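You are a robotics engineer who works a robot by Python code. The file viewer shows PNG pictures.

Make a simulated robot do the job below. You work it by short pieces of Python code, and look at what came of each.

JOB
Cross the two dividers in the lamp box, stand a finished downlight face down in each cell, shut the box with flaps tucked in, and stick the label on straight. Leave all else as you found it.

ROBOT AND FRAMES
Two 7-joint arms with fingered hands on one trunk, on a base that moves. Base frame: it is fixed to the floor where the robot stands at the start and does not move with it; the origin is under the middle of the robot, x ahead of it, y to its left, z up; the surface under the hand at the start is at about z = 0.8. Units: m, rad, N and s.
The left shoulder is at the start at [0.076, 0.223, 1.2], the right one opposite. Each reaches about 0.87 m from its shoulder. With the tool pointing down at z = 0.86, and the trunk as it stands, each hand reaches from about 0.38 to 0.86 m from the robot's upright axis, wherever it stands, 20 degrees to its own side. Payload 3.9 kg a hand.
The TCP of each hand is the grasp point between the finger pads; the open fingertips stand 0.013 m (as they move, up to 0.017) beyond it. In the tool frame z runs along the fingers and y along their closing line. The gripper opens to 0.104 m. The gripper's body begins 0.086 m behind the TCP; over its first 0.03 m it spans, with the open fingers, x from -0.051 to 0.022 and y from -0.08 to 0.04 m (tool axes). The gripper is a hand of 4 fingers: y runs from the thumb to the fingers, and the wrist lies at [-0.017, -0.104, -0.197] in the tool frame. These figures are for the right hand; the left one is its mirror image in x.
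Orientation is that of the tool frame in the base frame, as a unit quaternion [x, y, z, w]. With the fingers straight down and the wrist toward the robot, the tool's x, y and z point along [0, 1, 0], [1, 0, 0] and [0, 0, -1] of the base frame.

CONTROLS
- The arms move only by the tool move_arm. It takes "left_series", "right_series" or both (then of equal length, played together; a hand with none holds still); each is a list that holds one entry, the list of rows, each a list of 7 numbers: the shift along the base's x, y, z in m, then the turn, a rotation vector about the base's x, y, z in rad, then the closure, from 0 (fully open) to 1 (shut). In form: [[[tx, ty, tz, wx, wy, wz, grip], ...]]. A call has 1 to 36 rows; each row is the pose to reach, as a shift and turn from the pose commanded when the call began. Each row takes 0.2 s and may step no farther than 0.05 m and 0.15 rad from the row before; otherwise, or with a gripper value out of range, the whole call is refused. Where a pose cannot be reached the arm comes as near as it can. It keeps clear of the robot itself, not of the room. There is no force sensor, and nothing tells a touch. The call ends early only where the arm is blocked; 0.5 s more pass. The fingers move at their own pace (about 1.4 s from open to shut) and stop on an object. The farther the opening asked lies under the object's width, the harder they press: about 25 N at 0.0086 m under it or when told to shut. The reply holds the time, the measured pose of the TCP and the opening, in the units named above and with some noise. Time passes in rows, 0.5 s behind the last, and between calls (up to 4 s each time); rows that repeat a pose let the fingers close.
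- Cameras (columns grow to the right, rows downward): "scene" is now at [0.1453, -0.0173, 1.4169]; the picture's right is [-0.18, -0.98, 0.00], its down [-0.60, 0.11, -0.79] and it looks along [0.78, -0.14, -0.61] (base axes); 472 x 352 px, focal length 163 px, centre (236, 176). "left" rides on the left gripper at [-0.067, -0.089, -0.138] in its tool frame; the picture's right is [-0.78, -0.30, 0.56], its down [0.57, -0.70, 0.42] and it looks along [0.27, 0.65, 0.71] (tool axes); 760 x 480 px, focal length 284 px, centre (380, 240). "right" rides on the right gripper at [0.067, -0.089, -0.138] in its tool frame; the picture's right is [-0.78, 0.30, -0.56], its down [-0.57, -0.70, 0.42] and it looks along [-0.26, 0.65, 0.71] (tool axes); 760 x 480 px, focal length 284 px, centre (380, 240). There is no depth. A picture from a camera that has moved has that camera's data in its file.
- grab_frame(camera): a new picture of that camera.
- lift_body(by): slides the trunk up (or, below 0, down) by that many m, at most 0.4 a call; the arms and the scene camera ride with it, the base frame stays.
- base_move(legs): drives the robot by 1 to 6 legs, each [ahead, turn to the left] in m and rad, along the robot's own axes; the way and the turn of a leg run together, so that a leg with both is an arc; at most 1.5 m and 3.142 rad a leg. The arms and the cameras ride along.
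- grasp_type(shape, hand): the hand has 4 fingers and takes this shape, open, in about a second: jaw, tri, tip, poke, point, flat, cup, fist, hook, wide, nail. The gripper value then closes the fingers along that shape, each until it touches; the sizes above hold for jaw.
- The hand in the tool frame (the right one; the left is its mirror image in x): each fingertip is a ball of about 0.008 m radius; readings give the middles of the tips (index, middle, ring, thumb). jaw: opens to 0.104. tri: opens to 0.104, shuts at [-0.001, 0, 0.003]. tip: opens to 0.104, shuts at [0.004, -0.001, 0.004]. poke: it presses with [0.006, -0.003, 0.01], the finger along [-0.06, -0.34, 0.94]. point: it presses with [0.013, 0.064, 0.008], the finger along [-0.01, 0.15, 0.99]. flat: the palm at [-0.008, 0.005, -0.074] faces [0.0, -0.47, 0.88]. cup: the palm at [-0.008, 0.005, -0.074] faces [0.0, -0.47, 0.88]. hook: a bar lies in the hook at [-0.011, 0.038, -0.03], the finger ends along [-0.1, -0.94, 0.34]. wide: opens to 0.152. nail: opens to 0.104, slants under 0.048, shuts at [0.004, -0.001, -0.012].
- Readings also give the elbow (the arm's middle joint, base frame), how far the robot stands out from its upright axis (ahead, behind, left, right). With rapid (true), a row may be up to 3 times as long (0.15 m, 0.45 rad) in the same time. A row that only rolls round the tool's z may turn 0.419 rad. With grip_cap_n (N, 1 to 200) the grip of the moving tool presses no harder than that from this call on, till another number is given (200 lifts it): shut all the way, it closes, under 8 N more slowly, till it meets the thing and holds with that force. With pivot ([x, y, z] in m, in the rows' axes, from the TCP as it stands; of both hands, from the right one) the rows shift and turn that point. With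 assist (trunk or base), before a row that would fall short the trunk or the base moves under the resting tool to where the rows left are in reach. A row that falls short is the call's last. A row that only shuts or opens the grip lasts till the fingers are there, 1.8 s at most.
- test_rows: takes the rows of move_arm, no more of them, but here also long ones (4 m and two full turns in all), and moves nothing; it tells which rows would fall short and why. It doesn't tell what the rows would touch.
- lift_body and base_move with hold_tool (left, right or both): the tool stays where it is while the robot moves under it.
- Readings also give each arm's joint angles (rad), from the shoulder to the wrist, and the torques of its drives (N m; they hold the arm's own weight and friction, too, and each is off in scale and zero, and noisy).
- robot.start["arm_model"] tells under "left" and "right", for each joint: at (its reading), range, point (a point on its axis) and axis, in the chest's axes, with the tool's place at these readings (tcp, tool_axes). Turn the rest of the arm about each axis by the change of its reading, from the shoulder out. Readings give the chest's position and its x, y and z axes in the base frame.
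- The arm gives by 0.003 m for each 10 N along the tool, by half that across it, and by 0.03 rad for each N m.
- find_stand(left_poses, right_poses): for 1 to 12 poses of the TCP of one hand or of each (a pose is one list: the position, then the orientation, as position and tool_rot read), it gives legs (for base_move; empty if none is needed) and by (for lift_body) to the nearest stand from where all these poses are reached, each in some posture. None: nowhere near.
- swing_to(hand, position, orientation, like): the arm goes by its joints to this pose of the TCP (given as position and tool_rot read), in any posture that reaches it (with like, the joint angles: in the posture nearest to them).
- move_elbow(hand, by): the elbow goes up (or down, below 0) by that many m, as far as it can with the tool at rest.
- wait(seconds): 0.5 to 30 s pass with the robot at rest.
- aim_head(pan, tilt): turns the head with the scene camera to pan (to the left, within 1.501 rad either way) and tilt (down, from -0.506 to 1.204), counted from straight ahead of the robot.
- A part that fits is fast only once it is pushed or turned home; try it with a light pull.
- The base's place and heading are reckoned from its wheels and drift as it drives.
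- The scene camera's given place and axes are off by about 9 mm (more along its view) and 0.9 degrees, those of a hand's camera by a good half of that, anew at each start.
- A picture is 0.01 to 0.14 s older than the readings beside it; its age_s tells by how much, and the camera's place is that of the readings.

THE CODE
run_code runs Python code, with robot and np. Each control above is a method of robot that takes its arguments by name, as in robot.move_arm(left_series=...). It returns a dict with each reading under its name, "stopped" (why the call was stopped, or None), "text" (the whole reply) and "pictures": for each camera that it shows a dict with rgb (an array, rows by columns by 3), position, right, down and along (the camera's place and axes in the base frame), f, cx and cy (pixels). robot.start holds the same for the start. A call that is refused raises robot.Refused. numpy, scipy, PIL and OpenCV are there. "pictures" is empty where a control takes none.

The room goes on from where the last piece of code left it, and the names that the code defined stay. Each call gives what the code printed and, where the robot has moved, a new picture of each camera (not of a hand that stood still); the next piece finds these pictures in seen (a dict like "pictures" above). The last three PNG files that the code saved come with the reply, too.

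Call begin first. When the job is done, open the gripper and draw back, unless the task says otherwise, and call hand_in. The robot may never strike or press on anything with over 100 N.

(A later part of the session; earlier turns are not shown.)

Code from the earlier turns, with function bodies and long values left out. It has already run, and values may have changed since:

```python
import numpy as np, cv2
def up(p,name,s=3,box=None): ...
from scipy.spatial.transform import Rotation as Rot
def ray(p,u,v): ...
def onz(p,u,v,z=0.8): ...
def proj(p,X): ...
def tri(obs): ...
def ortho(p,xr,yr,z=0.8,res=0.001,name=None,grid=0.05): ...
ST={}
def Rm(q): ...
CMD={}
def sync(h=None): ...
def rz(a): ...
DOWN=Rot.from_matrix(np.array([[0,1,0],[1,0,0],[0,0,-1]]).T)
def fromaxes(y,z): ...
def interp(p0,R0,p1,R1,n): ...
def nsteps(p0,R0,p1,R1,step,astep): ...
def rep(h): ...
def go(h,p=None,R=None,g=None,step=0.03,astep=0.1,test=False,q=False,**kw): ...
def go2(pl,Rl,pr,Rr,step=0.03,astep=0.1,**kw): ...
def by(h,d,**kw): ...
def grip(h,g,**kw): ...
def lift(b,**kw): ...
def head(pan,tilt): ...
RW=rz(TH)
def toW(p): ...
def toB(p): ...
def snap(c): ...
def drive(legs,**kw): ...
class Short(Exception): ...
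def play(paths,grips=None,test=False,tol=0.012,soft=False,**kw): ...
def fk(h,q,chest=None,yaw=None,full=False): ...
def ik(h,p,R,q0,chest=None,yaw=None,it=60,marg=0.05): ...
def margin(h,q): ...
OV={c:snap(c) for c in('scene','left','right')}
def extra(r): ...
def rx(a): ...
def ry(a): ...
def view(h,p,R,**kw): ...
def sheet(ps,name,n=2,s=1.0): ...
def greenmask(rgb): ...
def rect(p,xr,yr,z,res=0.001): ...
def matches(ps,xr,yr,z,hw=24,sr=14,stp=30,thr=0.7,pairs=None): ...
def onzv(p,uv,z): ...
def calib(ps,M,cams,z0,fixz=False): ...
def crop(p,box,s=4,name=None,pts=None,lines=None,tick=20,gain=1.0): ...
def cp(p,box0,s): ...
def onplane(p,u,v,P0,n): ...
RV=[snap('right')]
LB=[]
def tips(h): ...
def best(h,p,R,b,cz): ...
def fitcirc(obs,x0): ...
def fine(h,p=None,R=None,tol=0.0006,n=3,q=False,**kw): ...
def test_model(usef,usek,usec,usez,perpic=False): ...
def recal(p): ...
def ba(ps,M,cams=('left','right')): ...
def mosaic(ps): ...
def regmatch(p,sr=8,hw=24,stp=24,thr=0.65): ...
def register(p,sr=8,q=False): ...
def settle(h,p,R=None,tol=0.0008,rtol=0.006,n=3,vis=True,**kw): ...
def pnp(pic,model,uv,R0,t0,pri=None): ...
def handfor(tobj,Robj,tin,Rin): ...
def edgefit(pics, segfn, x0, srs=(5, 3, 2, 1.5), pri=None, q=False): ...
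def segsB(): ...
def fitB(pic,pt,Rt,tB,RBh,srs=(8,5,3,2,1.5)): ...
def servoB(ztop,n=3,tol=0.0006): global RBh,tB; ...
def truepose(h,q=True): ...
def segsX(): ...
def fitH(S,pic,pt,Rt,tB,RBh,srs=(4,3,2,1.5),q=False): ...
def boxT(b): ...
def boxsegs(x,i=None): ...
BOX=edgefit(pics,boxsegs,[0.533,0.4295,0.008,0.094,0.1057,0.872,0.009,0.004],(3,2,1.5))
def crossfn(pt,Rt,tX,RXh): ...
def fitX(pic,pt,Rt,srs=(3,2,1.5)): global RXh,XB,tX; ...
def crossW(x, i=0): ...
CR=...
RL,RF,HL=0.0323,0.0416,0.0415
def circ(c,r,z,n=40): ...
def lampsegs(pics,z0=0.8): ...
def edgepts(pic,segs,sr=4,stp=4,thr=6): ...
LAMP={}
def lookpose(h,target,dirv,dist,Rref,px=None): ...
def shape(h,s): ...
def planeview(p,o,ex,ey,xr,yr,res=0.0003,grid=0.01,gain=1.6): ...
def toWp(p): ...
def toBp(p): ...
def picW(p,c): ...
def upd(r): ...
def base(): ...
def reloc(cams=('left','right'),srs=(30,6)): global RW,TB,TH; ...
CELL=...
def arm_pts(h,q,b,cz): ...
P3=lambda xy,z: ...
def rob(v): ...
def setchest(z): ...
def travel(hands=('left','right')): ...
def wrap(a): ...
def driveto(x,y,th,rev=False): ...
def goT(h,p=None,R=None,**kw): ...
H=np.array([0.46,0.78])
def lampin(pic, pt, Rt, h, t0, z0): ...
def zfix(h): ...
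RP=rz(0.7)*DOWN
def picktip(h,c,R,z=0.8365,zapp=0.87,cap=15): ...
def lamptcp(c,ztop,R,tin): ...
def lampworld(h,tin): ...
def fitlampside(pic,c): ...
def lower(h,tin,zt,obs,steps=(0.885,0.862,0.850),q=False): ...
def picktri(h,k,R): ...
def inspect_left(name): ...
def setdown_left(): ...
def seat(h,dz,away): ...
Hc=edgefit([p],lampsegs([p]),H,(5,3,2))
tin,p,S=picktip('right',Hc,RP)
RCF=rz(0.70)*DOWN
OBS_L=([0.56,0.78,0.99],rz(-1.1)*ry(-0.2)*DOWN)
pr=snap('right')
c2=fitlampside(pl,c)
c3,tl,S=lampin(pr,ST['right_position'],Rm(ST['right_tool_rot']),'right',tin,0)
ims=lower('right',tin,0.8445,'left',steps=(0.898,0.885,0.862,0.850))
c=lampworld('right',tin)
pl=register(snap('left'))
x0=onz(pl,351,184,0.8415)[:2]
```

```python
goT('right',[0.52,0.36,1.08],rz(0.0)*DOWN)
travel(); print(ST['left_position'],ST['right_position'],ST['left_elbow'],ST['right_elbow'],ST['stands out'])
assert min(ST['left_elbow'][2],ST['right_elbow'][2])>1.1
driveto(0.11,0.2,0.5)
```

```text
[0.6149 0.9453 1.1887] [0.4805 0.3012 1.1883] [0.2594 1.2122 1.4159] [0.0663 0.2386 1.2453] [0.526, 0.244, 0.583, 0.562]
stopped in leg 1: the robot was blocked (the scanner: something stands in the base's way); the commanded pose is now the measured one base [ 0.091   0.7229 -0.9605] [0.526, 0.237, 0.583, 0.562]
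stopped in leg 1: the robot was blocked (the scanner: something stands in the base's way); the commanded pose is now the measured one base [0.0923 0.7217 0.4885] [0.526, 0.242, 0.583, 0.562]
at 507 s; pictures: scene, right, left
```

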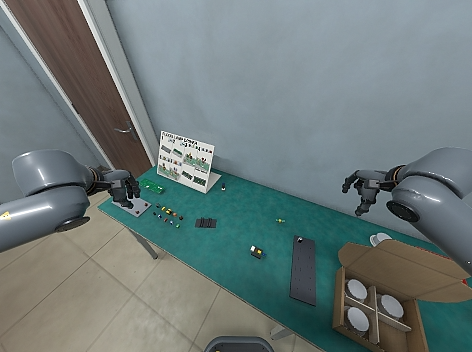

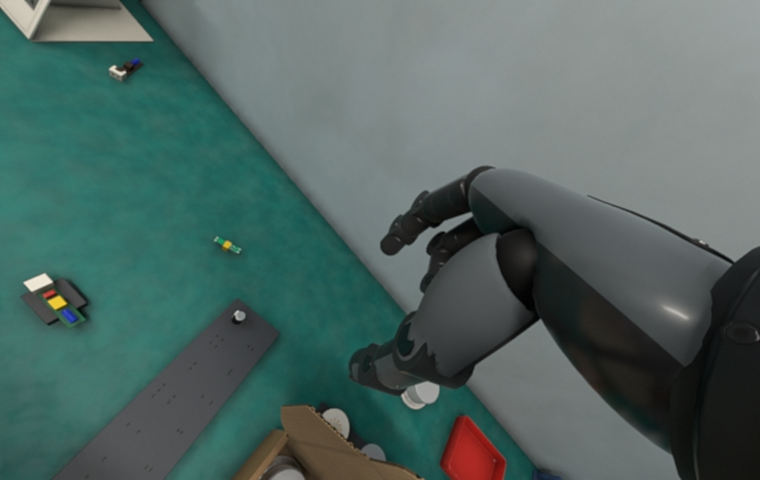

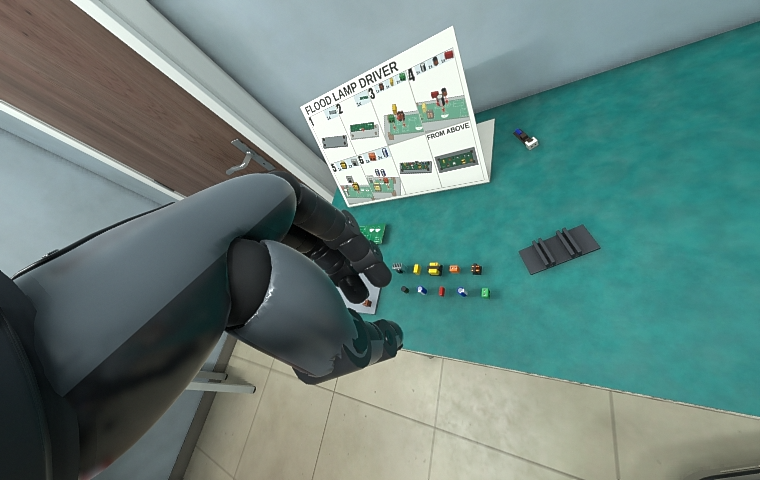

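```python
def drive(legs,**kw):
    r=upd(robot.base_move(legs=legs,**kw)); sync(); print(r['stopped'],'base',base(),ST['stands out'])
    if r['stopped']: raise Short()
    return r
print(onz(OV['scene'],415,161,0.8),onz(RV[1],597,461,0.8),onz(RV[0],420,102,0.8))
drive([[-0.15,0]])
b=base();goT('right',rob([0.47,-0.2,1.19]),rz(b[2])*DOWN)
driveto(-0.04,0.21,0.0)
drive([[0.15,0]])
drive([[0,0.5-base()[2]]])
```

```text
[ 0.968  -0.6027  0.8   ] [ 0.3758 -0.5435  0.8   ] [ 0.9887 -0.5543  0.8   ]
None base [-0.039   0.6593  0.4875] [0.526, 0.243, 0.583, 0.562]
None base [-0.0627  0.1979 -1.6235] [0.53, 0.235, 0.583, 0.516]
None base [-0.0636  0.201   0.0215] [0.53, 0.242, 0.583, 0.516]
None base [0.0844 0.2071 0.0135] [0.531, 0.235, 0.583, 0.516]
None base [0.0809 0.2028 0.5035] [0.53, 0.24, 0.584, 0.515]
at 528 s; pictures: scene, right, left
```

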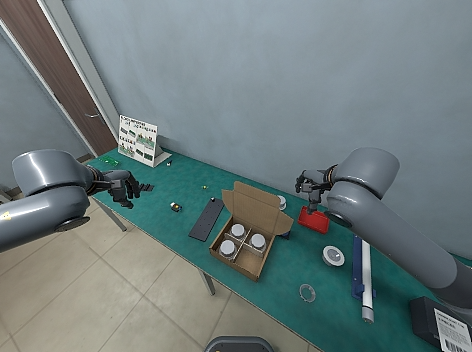

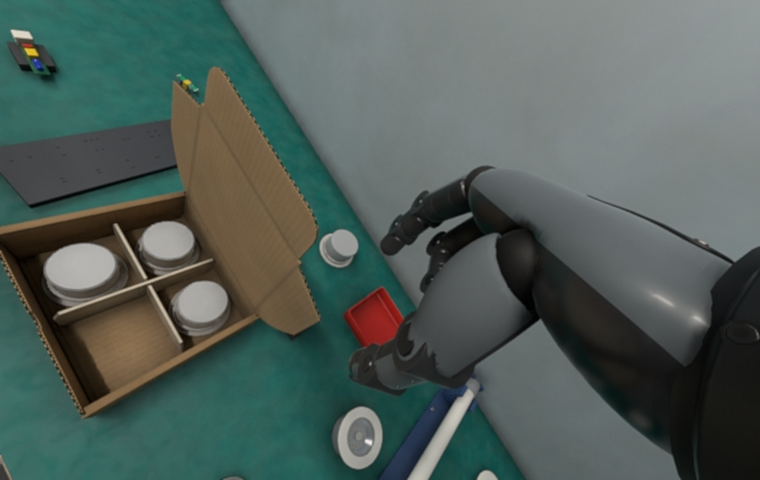

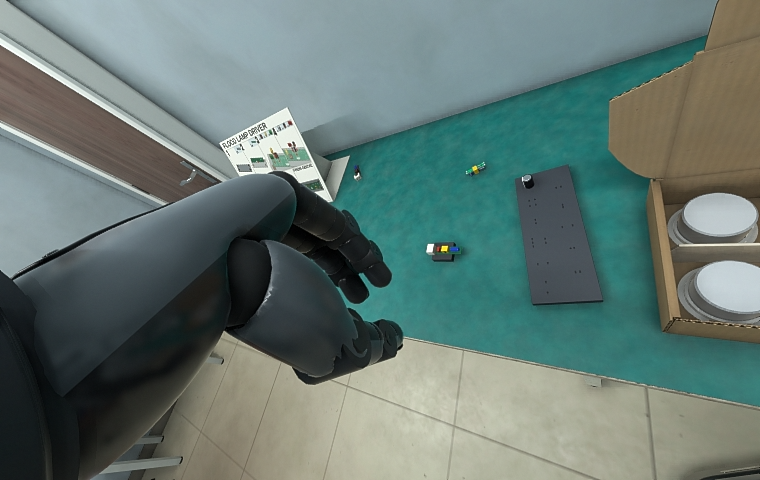

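```python
goT('right',[0.66,0.10,1.17],rz(0.4)*DOWN)
setchest(1.24)
reloc()
shape('right','tri');grip('right',0.15)
R4=rz(0.8)*DOWN
q,e=ik('right',np.array(P3(LAMP[4],0.833)),R4,ST['right_joint angles']);print(q,e,fk('right',q,full=True)[2])
goT('right',[0.80,0.20,0.96],rz(0.7)*DOWN)
pt,Rt,p=truepose('right',q=False);print(ST['right_elbow'])
LAMP[4]=edgefit([p],lampsegs([p]),LAMP[4],(6,4,3,2));print(LAMP[4])
crop(p,(100,50,500,350),3,'a.png',lines=lampsegs([p])(LAMP[4],0),gain=1.2)
```

```text
reloc n [129] shift mm [7.3 0.2] yaw 0.0008 med 0.23
reloc n [127] shift mm [ 0.  -0.1] yaw 0.0002 med 0.22
base [0.0885 0.2024 0.5045]
right pos [0.6668 0.0992 1.0333] err mm [ 1.3 -0.5 -0.3] roterr [-0.  0.  0.] w 0.088 t 535.0
[ 0.8312  0.47   -0.6257  0.8643  0.822  -0.8021  0.0261] 0.00013849296582170106 [[0.2286 0.1035 1.2427]
 [0.2745 0.0518 1.2491]
 [0.3448 0.0552 1.1984]
 [0.5148 0.0904 1.0902]
 [0.6032 0.1525 1.0571]
 [0.8054 0.2785 1.0296]
 [0.8285 0.3023 0.9857]]
reg n 49 dp mm [-0.1 -0.1  1.3] med 0.3
[ 0.4561 -0.0815  1.0613]
edgefit n 43 med 0.23 inl 1.0
[0.8645 0.3689]
at 537 s; pictures: scene, right, left, a.png
```

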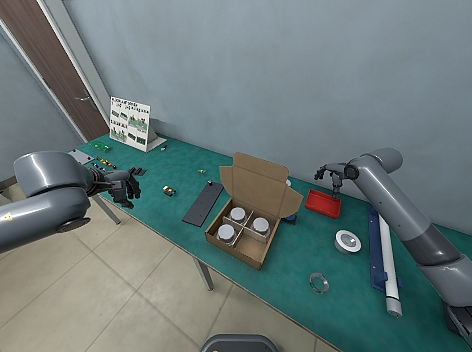

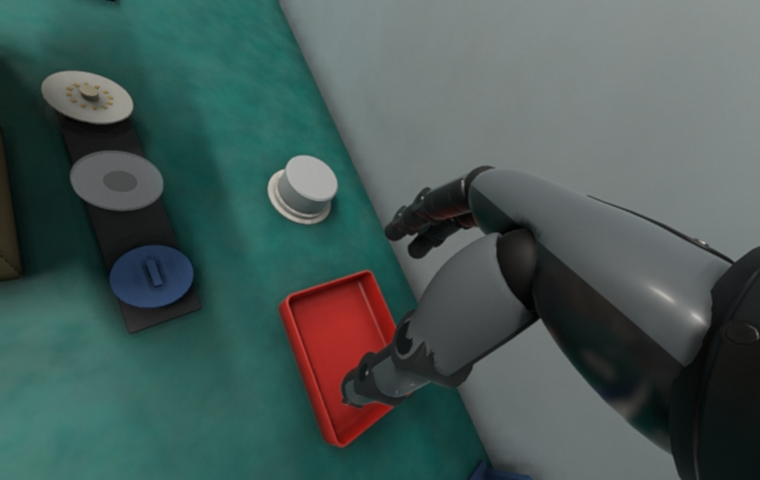

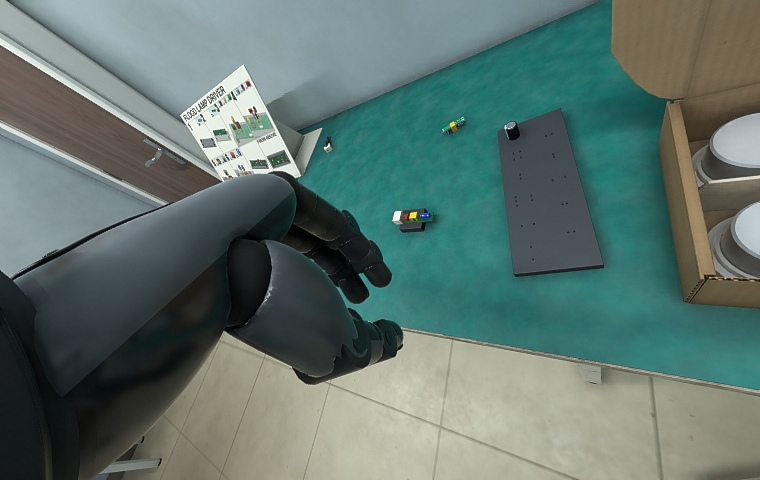

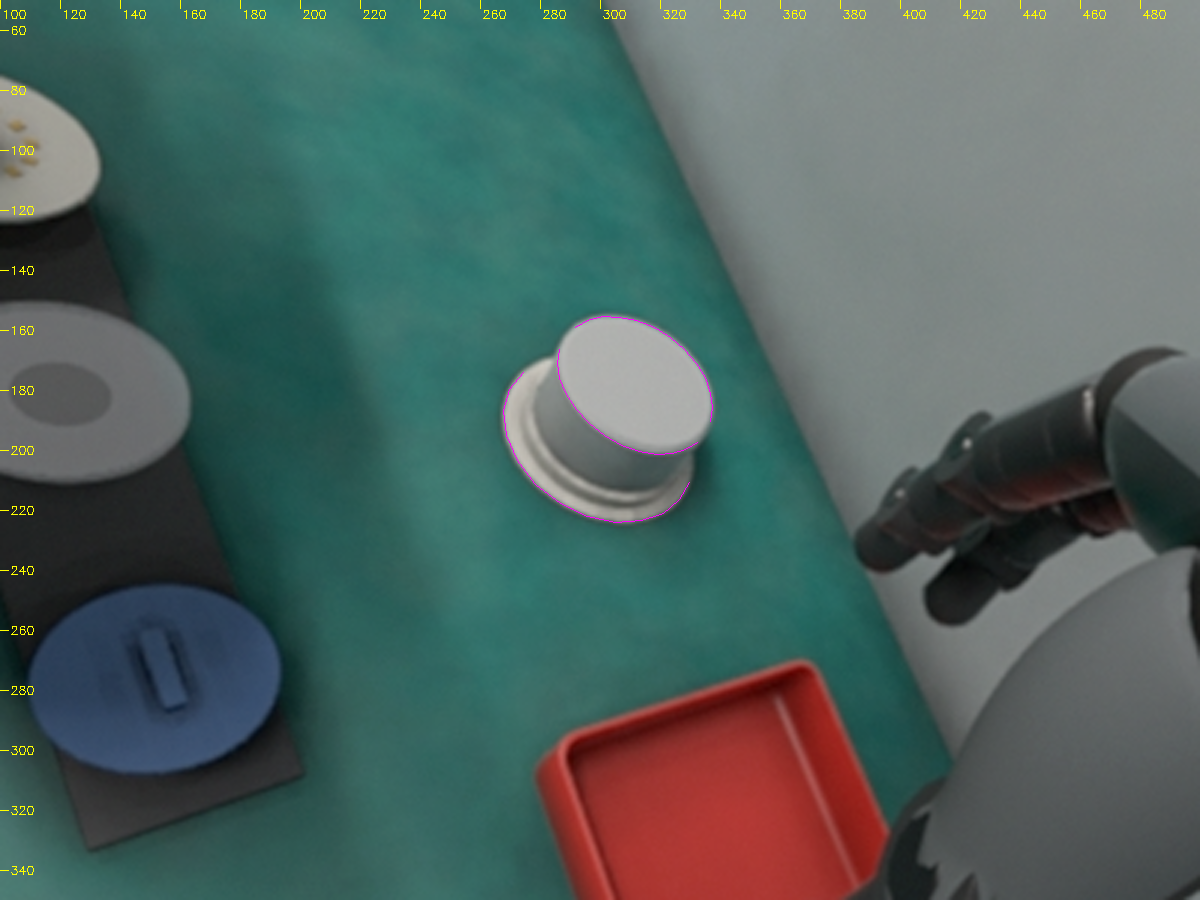

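```python
R4=rz(1.0)*DOWN
goT('right',[0.855,0.32,0.92],R4,step=0.02)
print(ST['right_elbow'],fk('right',ST['right_joint angles'],full=True)[2][3:6])
head(-0.3,0.75);s=snap('scene');crop(s,(140,80,400,260),5,'a.png',gain=1.2,pts=[[0.63,0.268,1.031],[0.63,0.22,1.031],[0.63,0.17,1.031]])
```

```text
[0.5177 0.0327 1.088 ] [[0.5165 0.0337 1.0892]
 [0.6088 0.0988 1.0866]
 [0.8123 0.2221 1.1168]]
at 540 s; pictures: scene, right, a.png
```

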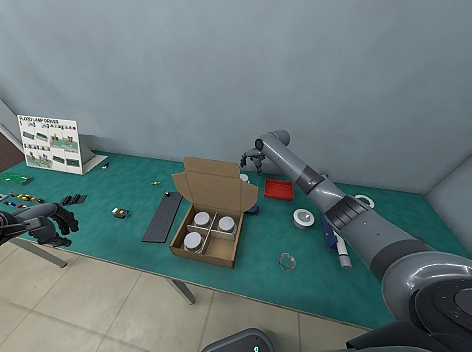

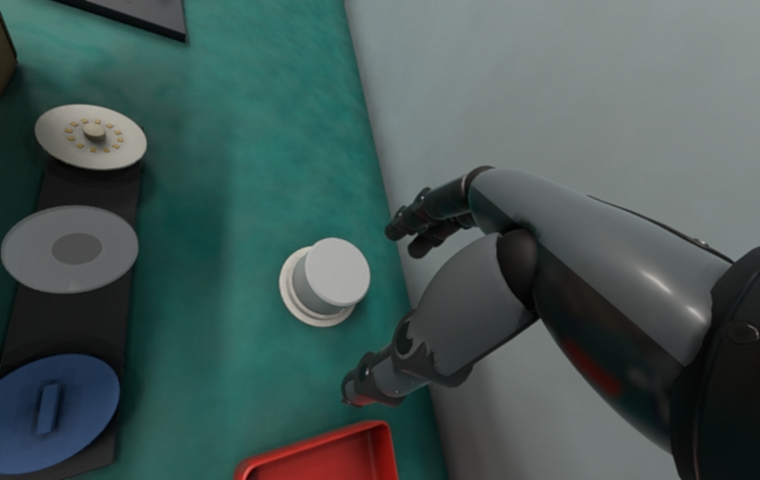

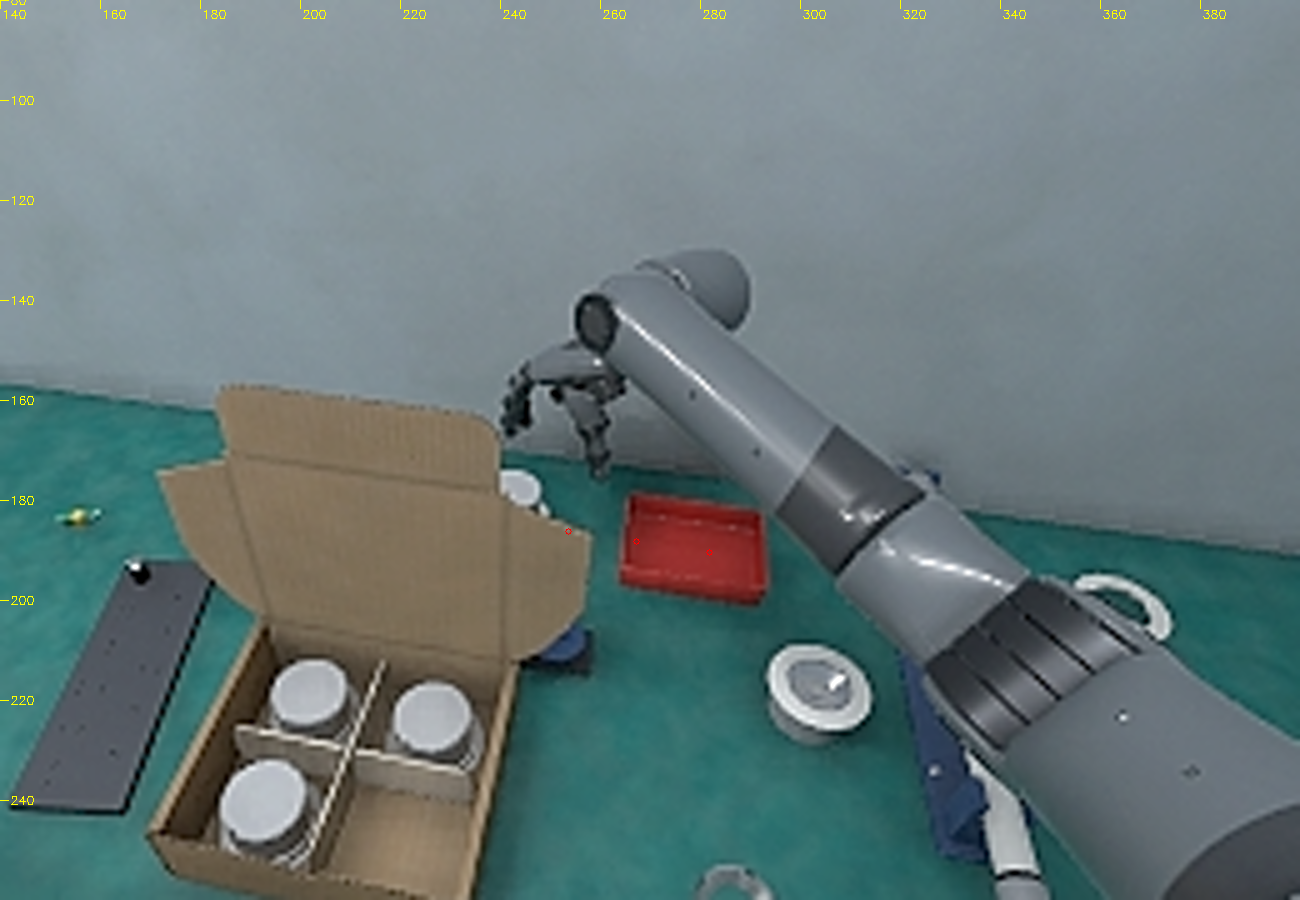

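```python
picktri('right',4,R4)
print(ST['right_elbow'])
goT('right',[0.80,0.17,0.96],rz(0.7)*DOWN,step=0.02)
lift(1.33-ST['chest position'][2])
goT('right',[0.66,0.12,1.08],rz(0.7)*DOWN,step=0.02)
print(ST['right_joint angles'],ST['right_width'],ST['left_position'])
```

```text
settled right [0.8642 0.3695 0.8992] err mm [-0.3  0.6 -0.8] rot [ 0.     0.004 -0.001] n 1
edgefit n 81 med 0.26 inl 0.98
[0.8648 0.3683]
settled right [0.8666 0.3676 0.865 ] err mm [ 1.8 -0.7  0. ] rot [ 0.002 -0.004 -0.001] n 1
right pos [0.8664 0.3664 0.8309] err mm [ 1.6 -1.9 -1.6] roterr [-0.002 -0.002  0.002] w 0.0871 t 545.3
right pos [0.8662 0.3663 0.831 ] err mm [ 1.4 -2.  -1.5] roterr [ 0.002 -0.002 -0.001] w 0.057 t 546.6
0.0553 [[0.01, 0.0366, 0.0038], [-0.0114, 0.0357, 0.0034], [-0.0303, -0.006, -0.0628], [0.0005, -0.0368, 0.0035]]
0.055
[0.5186 0.0627 1.0905]
[-0.239, 0.846, 0.206, 2.384, 0.836, -1.372, 0.246] 0.055 [0.3424 0.7147 1.142 ]
at 556 s; pictures: scene, right, left
```

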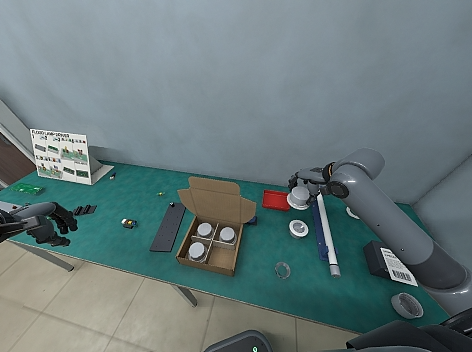

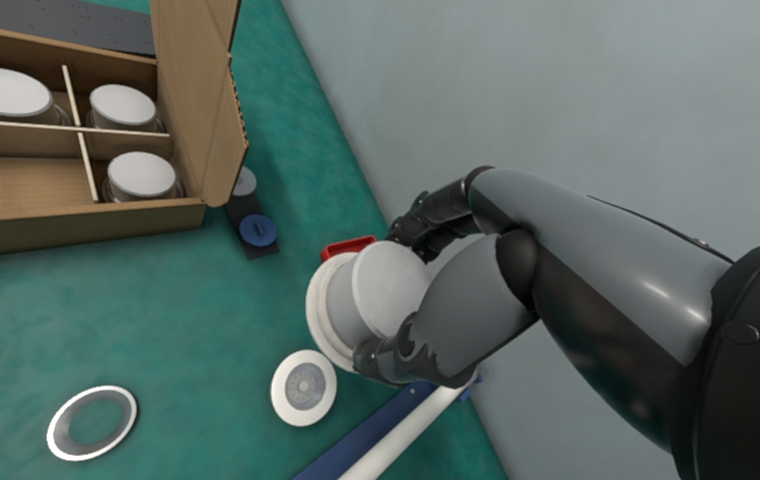

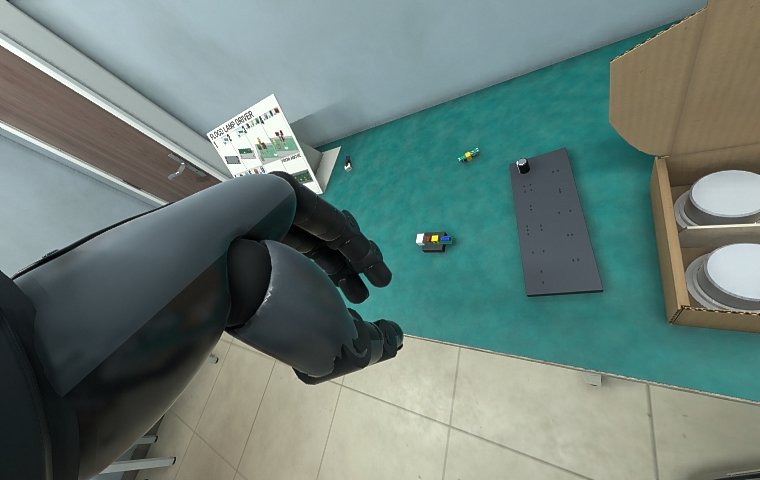

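```python
dv=np.array([-0.55,0.83,0]);ax=np.cross([0,0,-1],dv)
RI=Rot.from_rotvec(ax/np.linalg.norm(ax)*0.65)*rz(0.9)*DOWN
goT('right',[0.62,0.17,1.17],RI,step=0.02,astep=0.08)
face=CMD['right'][0]+RI.apply([0,0,0.033])
ph,Rh=lookpose('left',face,[0.72,-0.69,0.13],0.40,rz(-0.5)*DOWN,px=(500,110));print(ph,Rh.as_matrix().T)
goT('left',[0.42,0.58,1.07],rz(0.0)*DOWN,g=0.9)
print(go('left',ph,Rh,test=True))
```

```text
[0.4909 0.4341 1.0454] [[ 0.4706  0.8502 -0.2361]
 [ 0.6909 -0.1885  0.698 ]
 [ 0.5489 -0.4916 -0.6761]]
left hand would fall short: row 4, 5, 6, 7, 8, 9, 10 (row 4: joint 1, 7 at its end (1 is at the shoulder); short by 0.008 m and 0.052 rad; another posture of the arm reaches the last pose; with assist the robot looks for a place from which the rows are in reach)
at 560 s; pictures: scene, right, left
```

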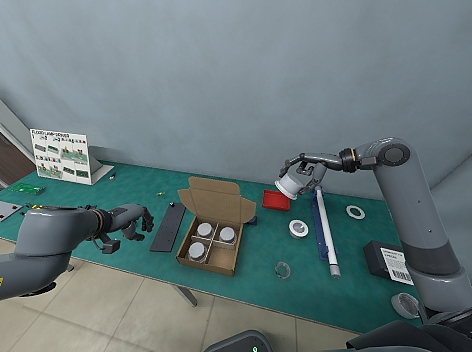

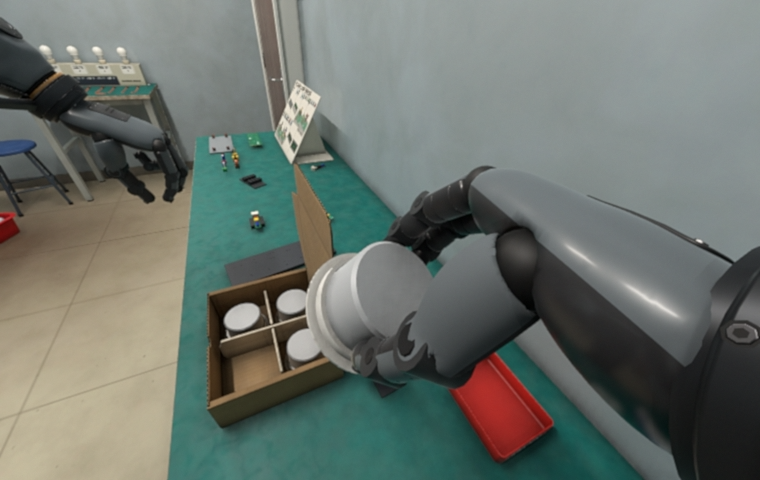

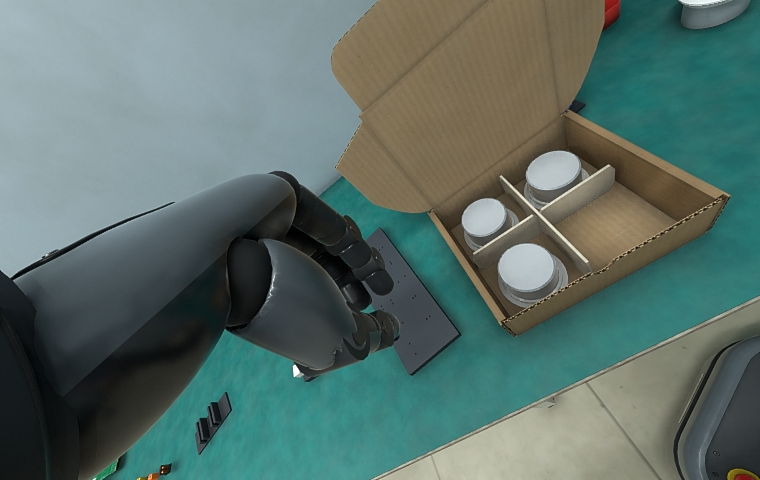

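```python
def elbow(h,b):
    r=upd(robot.move_elbow(hand=h,by=b));print(extra(r),ST[h+'_elbow'],ST[h+'_joint angles'])
print(ST['left_elbow'],ST['left_joint angles'])
elbow('left',-0.27)
t=go('left',ph,Rh,test=True);print(t)
if t.startswith('every'):
    p=view('left',ph,Rh);u,v=proj(p,face).astype(int);crop(p,(u-50,max(0,v-50),u+50,v+50),7,'a.png',gain=1.5)
```

```text
[0.0503 0.6723 1.4813] [-0.883, 2.388, 0.445, 2.33, 0.543, -0.319, 1.499]
left hand out of reach, approached as far as the arm can: row 1 [0.0339 0.6822 1.454 ] [-1.1, 2.292, 0.693, 2.335, 0.703, -0.421, 1.258]
left hand would fall short: row 4, 5, 6, 7, 8, 9, 10 (row 4: joint 1, 7 at its end (1 is at the shoulder); short by 0.008 m and 0.052 rad; another posture of the arm reaches the last pose; with assist the robot looks for a place from which the rows are in reach)
at 561 s; pictures: scene
```

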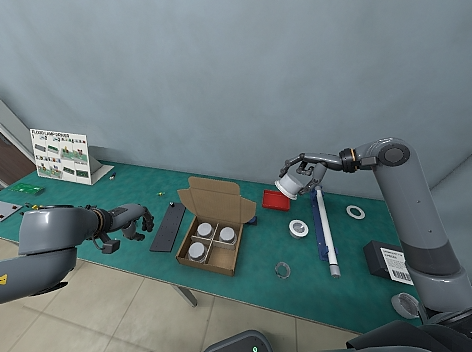

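```python
def swing(h,p,R,like):
    r=upd(robot.swing_to(hand=h,position=[float(x) for x in toBp(p)],orientation=[float(x) for x in (RW*R).as_quat()],like=[float(x) for x in like]))
    sync(h);print(r['stopped'],extra(r),ST[h+'_position'],ST[h+'_elbow'],ST[h+'_joint angles'])
goT('left',[0.33,0.76,1.12],rz(0.5)*DOWN)
q,e=ik('left',np.array([0.35,0.74,1.10]),rz(0.5)*DOWN,[0.2,0.4,-0.2,2.1,0.1,-1.8,0.3]);print(q,e)
swing('left',[0.35,0.74,1.10],rz(0.5)*DOWN,q)
goT('left',[0.43,0.58,1.05],rz(0.1)*DOWN)
t=go('left',ph,Rh,test=True);print(t)
if t.startswith('every'):
    p=view('left',ph,Rh);u,v=proj(p,face).astype(int);crop(p,(u-50,max(0,v-50),u+50,v+50),7,'a.png',gain=1.5)
```

```text
[ 0.0556  0.3972  0.1865  2.3023  0.4304 -1.7189  0.1417] 4.362367179822818e-05
None  [0.3495 0.7393 1.0996] [-0.0483  0.621   1.1308] [-0.072, 0.805, 0.11, 2.332, 0.677, -1.499, 0.436]
every row is in reach
at 570 s; pictures: scene, left, a.png
```

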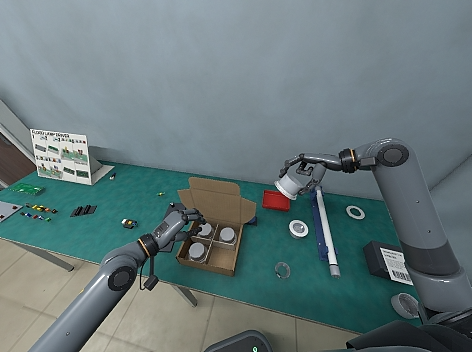

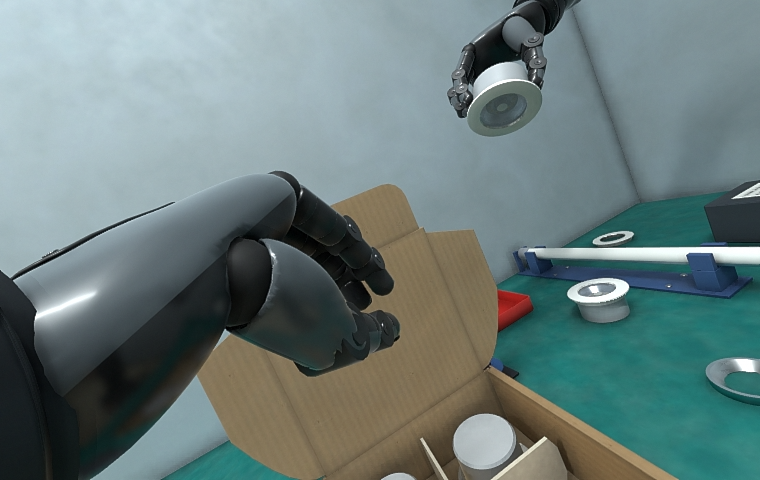

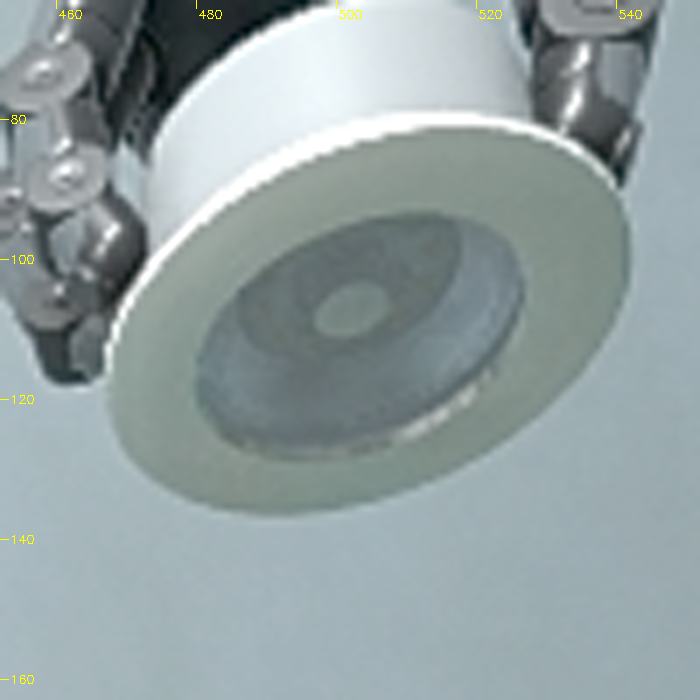

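```python
print('ring',onz(RV[1],247,319,0.805))
goT('left',[0.45,0.60,1.03],rz(-0.2)*DOWN)
H2=np.array([0.53,0.228])
goT('right',[0.62,0.16,1.0],rz(0.7)*DOWN,step=0.02,astep=0.08)
goT('right',P3(H2,0.90),RP,step=0.02)
pt,Rt,p=truepose('right');c,tl,S=lampin(p,pt,Rt,'right',[0,-0.001,-0.010],0);ti=Rt.inv().apply(c-pt);print(c,tl,ti)
goT('right',P3(H2,0.839),step=0.012)
z=zfix('right')[2];by('right',[0,0,0.8415+ti[2]-z],step=0.003)
grip('right',0.25)
by('right',[0,0,0.075],step=0.015,q=True)
shape('right','tip');grip('right',0.2)
pt,Rt,p=truepose('right',q=False)
Hc=edgefit([p],lampsegs([p]),H2,(5,3,2));print(Hc)
```

```text
ring [0.5016 0.1329 0.805 ]
edgefit n 48 med 0.22 inl 1.0
[0.5288 0.2294 0.9126] [-0.0056  0.0268] [ 0.0016  0.0004 -0.0106]
right pos [0.5293 0.2266 0.8313] err mm [-0.7 -1.4  1.7] roterr [ 0.002 -0.    -0.001] w 0.0545 t 579.4
right pos [0.5295 0.2269 0.8314] err mm [-0.5 -1.1  1.8] roterr [ 0.002 -0.    -0.001] w 0.0773 t 580.9
right pos [0.5295 0.2267 0.9046] err mm [-0.5 -1.3  0. ] roterr [ 0.002 -0.    -0.001] w 0.0813 t 584.8
reg n 9 dp mm [0.4 0.2 0.7] med 0.17
edgefit n 84 med 0.24 inl 0.94
[0.5303 0.2291]
at 585 s; pictures: scene, right, left
```

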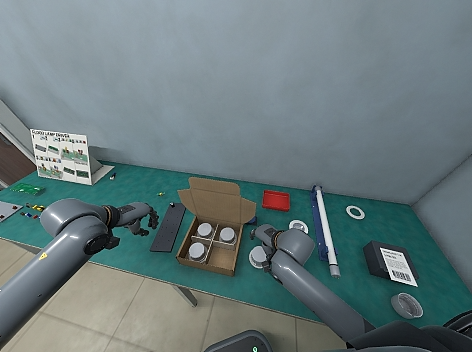

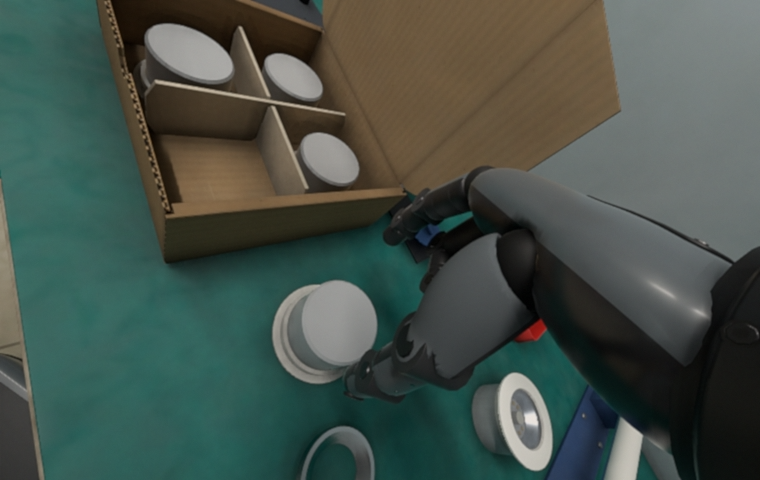

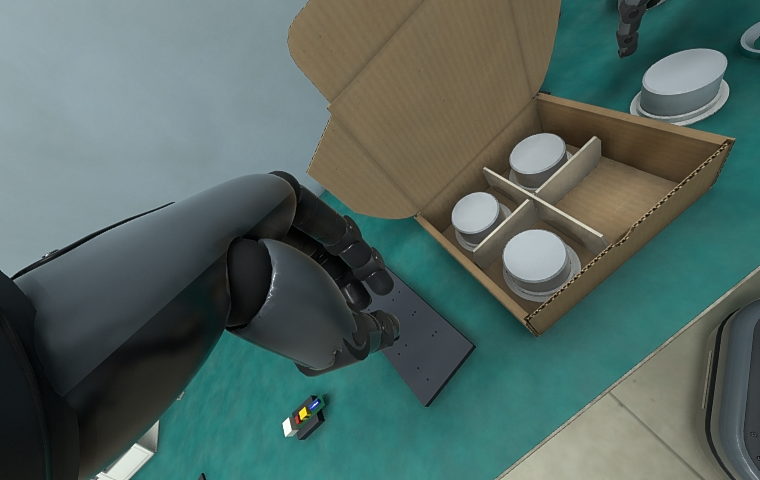

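```python
tin,p,S=picktip('right',Hc,RP)
by('right',[0,0,0.08],step=0.015,q=True)
goT('right',lamptcp(CELL['FR'],0.93,RCF,tin),RCF,step=0.02,astep=0.08)
settle('right',lamptcp(CELL['FR'],0.905,RCF,tin),RCF,vis=True,n=1,step=0.01,tol=0.0012)
c=lampworld('right',tin);pl=register(snap('left'));pr=snap('right')
c2=fitlampside(pl,c);print(c,c2)
c3,tl,S=lampin(pr,ST['right_position'],Rm(ST['right_tool_rot']),'right',tin,0);print(c3,tl)
crop(pl,(440,40,760,340),3,'a.png',gain=1.3,lines=[circ(c,RF,c[2]-HL+0.001)]+list(crossW(CR))+list(boxsegs(BOX)))
```

```text
settled right [0.534  0.2264 0.8704] err mm [-0.1  0.6  0.4] rot [ 0.002 -0.    -0.001] n 2
at [ 0.3 -0.1  0.2]
right pos [0.5328 0.2255 0.8373] err mm [-1.3 -0.3  0.8] roterr [ 0.002 -0.    -0.001] w 0.0595 t 589.3
0.0592 [[0.0094, 0.0351, 0.0042], [-0.0106, -0.0032, -0.0549], [-0.0291, -0.0061, -0.0631], [-0.0016, -0.0378, 0.003]]
edgefit n 46 med 0.16 inl 0.98
lamp [0.5314 0.2304 0.853 ] tilt [-0.0044  0.0171] in hand [ 0.0054  0.0004 -0.0045] 0.0572 [[0.0096, 0.0364, 0.004], [-0.0101, -0.0026, -0.0568], [-0.0305, -0.0045, -0.064], [0.0003, -0.0375, 0.0023]]
settled right [0.4918 0.3737 0.9006] err mm [-0.1  0.3  0.1] rot [-0.     0.008  0.   ] n 1
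reg n 23 dp mm [ 1.3 -0.5  0.1] med 0.16
edgefit n 56 med 0.26 inl 0.96
[0.4887 0.379  0.9035] [0.4877 0.3789 0.9078]
edgefit n 45 med 0.04 inl 0.98
[0.4893 0.3791 0.9027] [-0.0034  0.0257]
at 597 s; pictures: scene, right, a.png
```

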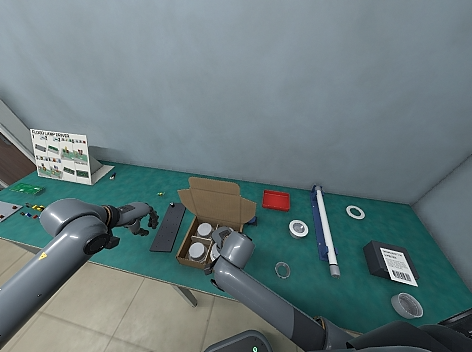

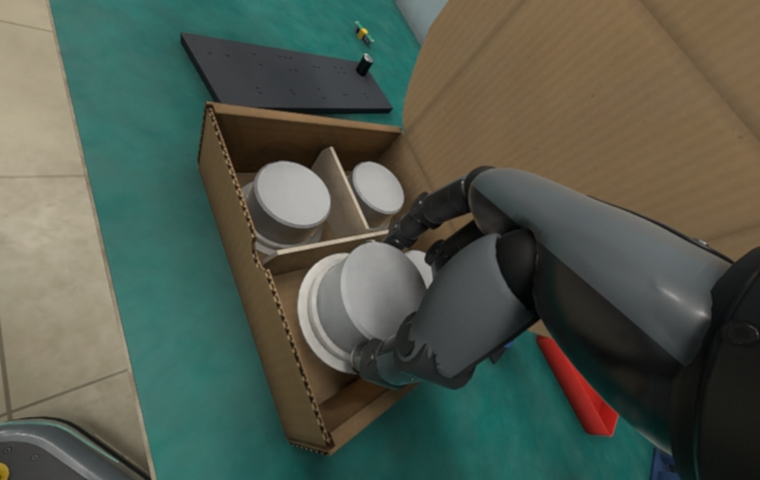

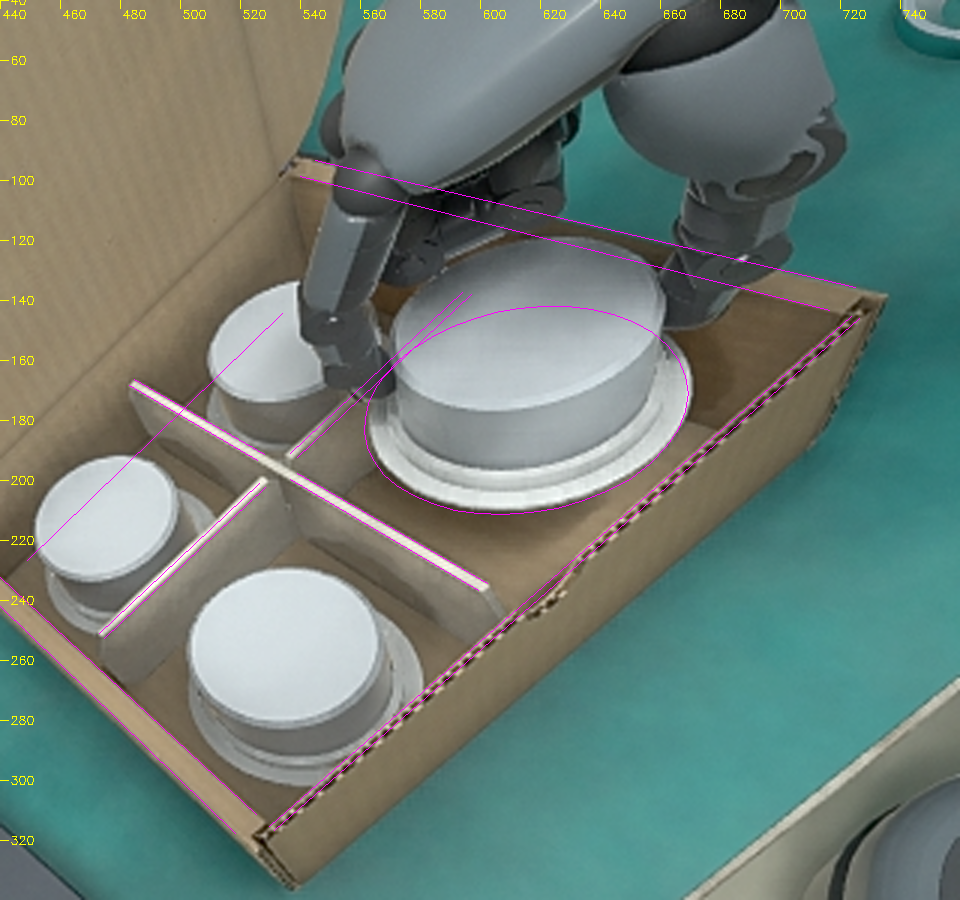

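```python
ims=lower('right',tin,0.8445,'left',steps=(0.898,0.885,0.862,0.850))
c=lampworld('right',tin);print(c)
if c[2]<0.853:
    seat('right',c[2]-0.8443,0.0)
    goT('right',[0.53,0.22,1.0],rz(0.7)*DOWN)
pl=register(snap('left'));pr=register(snap('right'))
crop(pl,(400,40,760,360),3.5,'a.png',gain=1.2)
```

```text
edgefit n 45 med 0.06 inl 0.98
[0.489  0.3778 0.8983] tilt [-0.0051  0.0223] inhand [ 0.0054  0.0015 -0.0038] err [-0.7 -0.7 -0.5] [6.38, -4.84, 0.94, 8.71]
edgefit n 44 med 0.08 inl 0.98
[0.4897 0.3793 0.8837] tilt [-0.0037  0.0208] inhand [ 0.0043  0.0028 -0.0031] err [-1.7  0.9 -0.4] [5.48, -4.77, 0.82, 8.85]
edgefit n 36 med 0.05 inl 0.97
[0.4886 0.3796 0.8602] tilt [-0.0059  0.0183] inhand [ 0.0056  0.0018 -0.0036] err [-1.2  0.7 -1.2] [6.04, -4.31, 0.85, 9.15]
edgefit n 33 med 0.06 inl 0.97
[0.4885 0.3796 0.85  ] tilt [-0.008   0.0086] inhand [ 0.005   0.002  -0.0029] err [-1.8  1.1  0.4] [5.37, -4.8, 0.91, 8.89]
[0.4871 0.3789 0.8516]
[6.07, -4.94, 1.03, 8.98, -1.24, 0.83, 0.08]
right pos [0.4909 0.3736 0.8394] err mm [-1.1  0.2  0.1] roterr [-0.     0.008  0.   ] w 0.0571 t 602.8
[5.27, -4.43, 0.8, 8.02, -1.21, 0.65, 0.04]
right pos [0.4916 0.3737 0.8374] err mm [-0.4  0.3 -1.9] roterr [-0.     0.008 -0.001] w 0.0663 t 603.9
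reg n 39 dp mm [-0.2  1.5  0. ] med 0.34
reg n 43 dp mm [ 0.5  0.6 -0.1] med 0.1
at 610 s; pictures: scene, right, a.png
```

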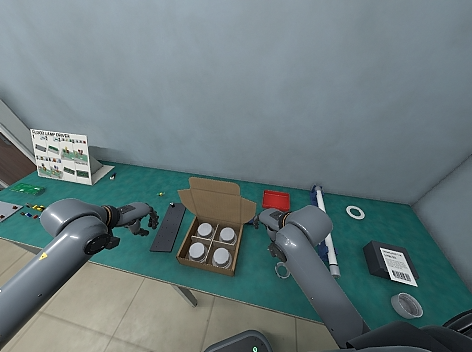

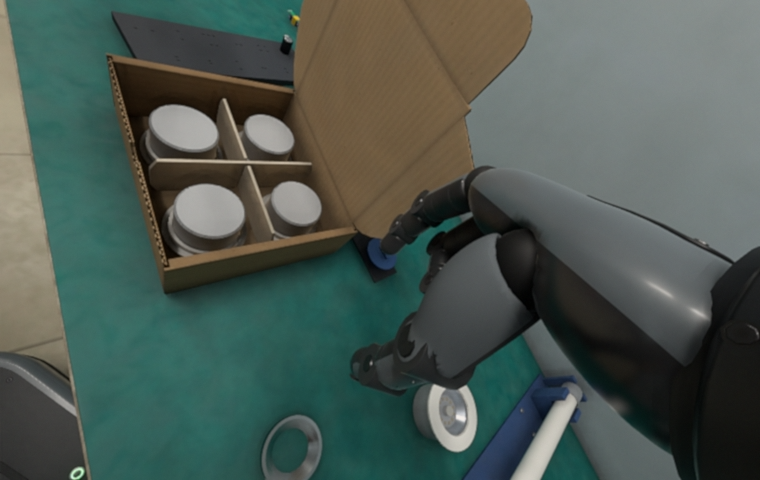

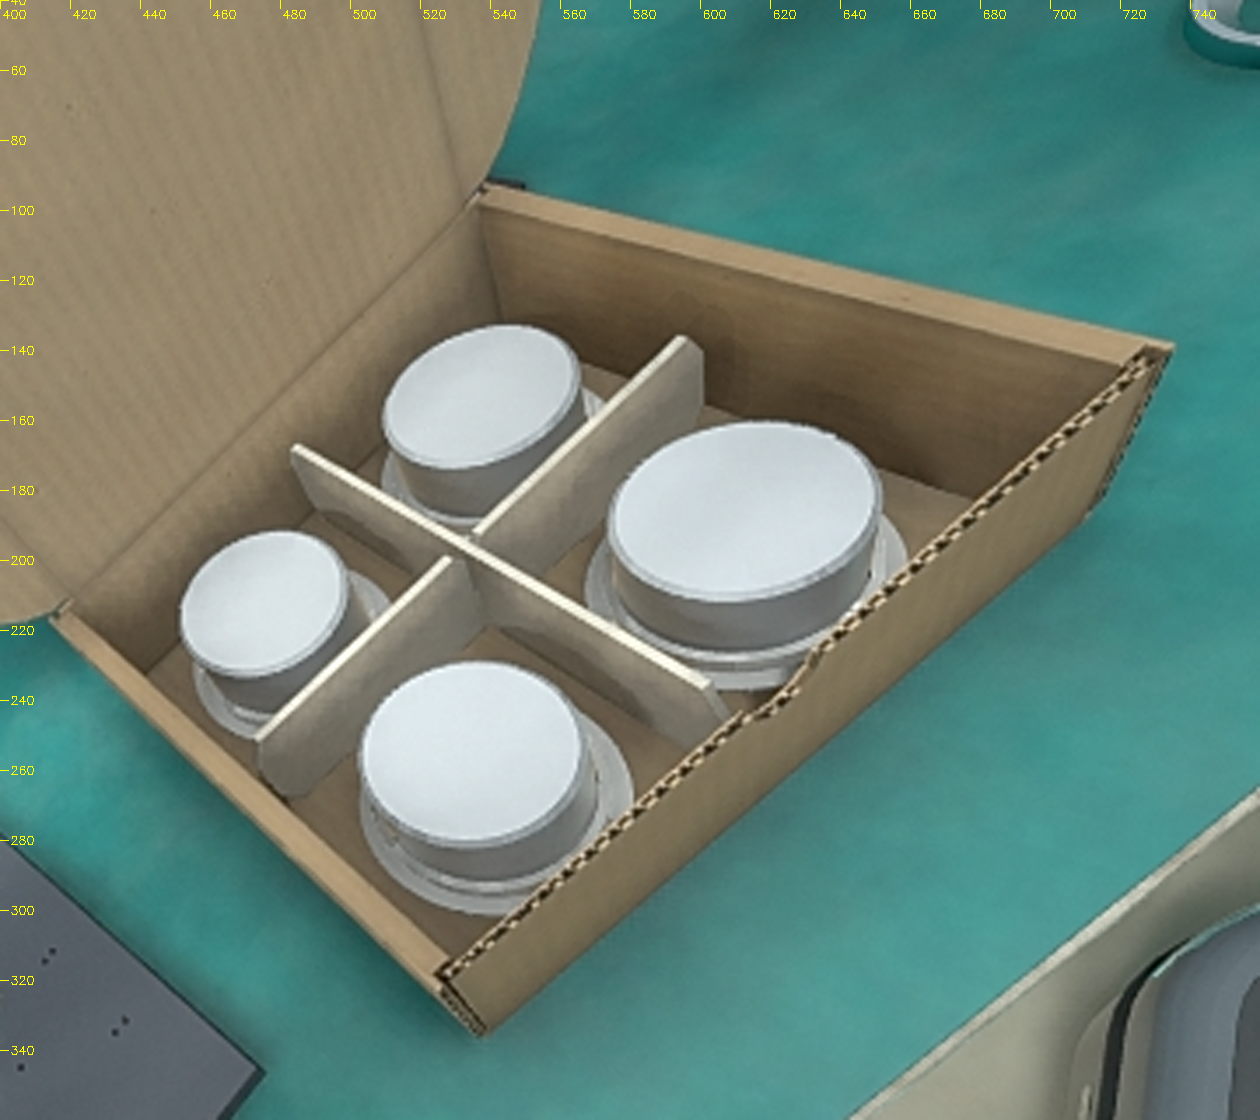

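```python
Tb=boxT(BOX);ex=rz(BOX[2]).apply([0,-1,0]);o=Tb([0.0962,0,0.871])
v=[planeview(p,o,ex,[0,0,-1],(-0.18,0.18),(-0.27,0.02),res=0.0004,grid=0.02,gain=1.3) for p in(RV[7],LB[4],pl,pr)]
sheet(v,'a.png',2)
```

```text
at 610 s; pictures: a.png
```

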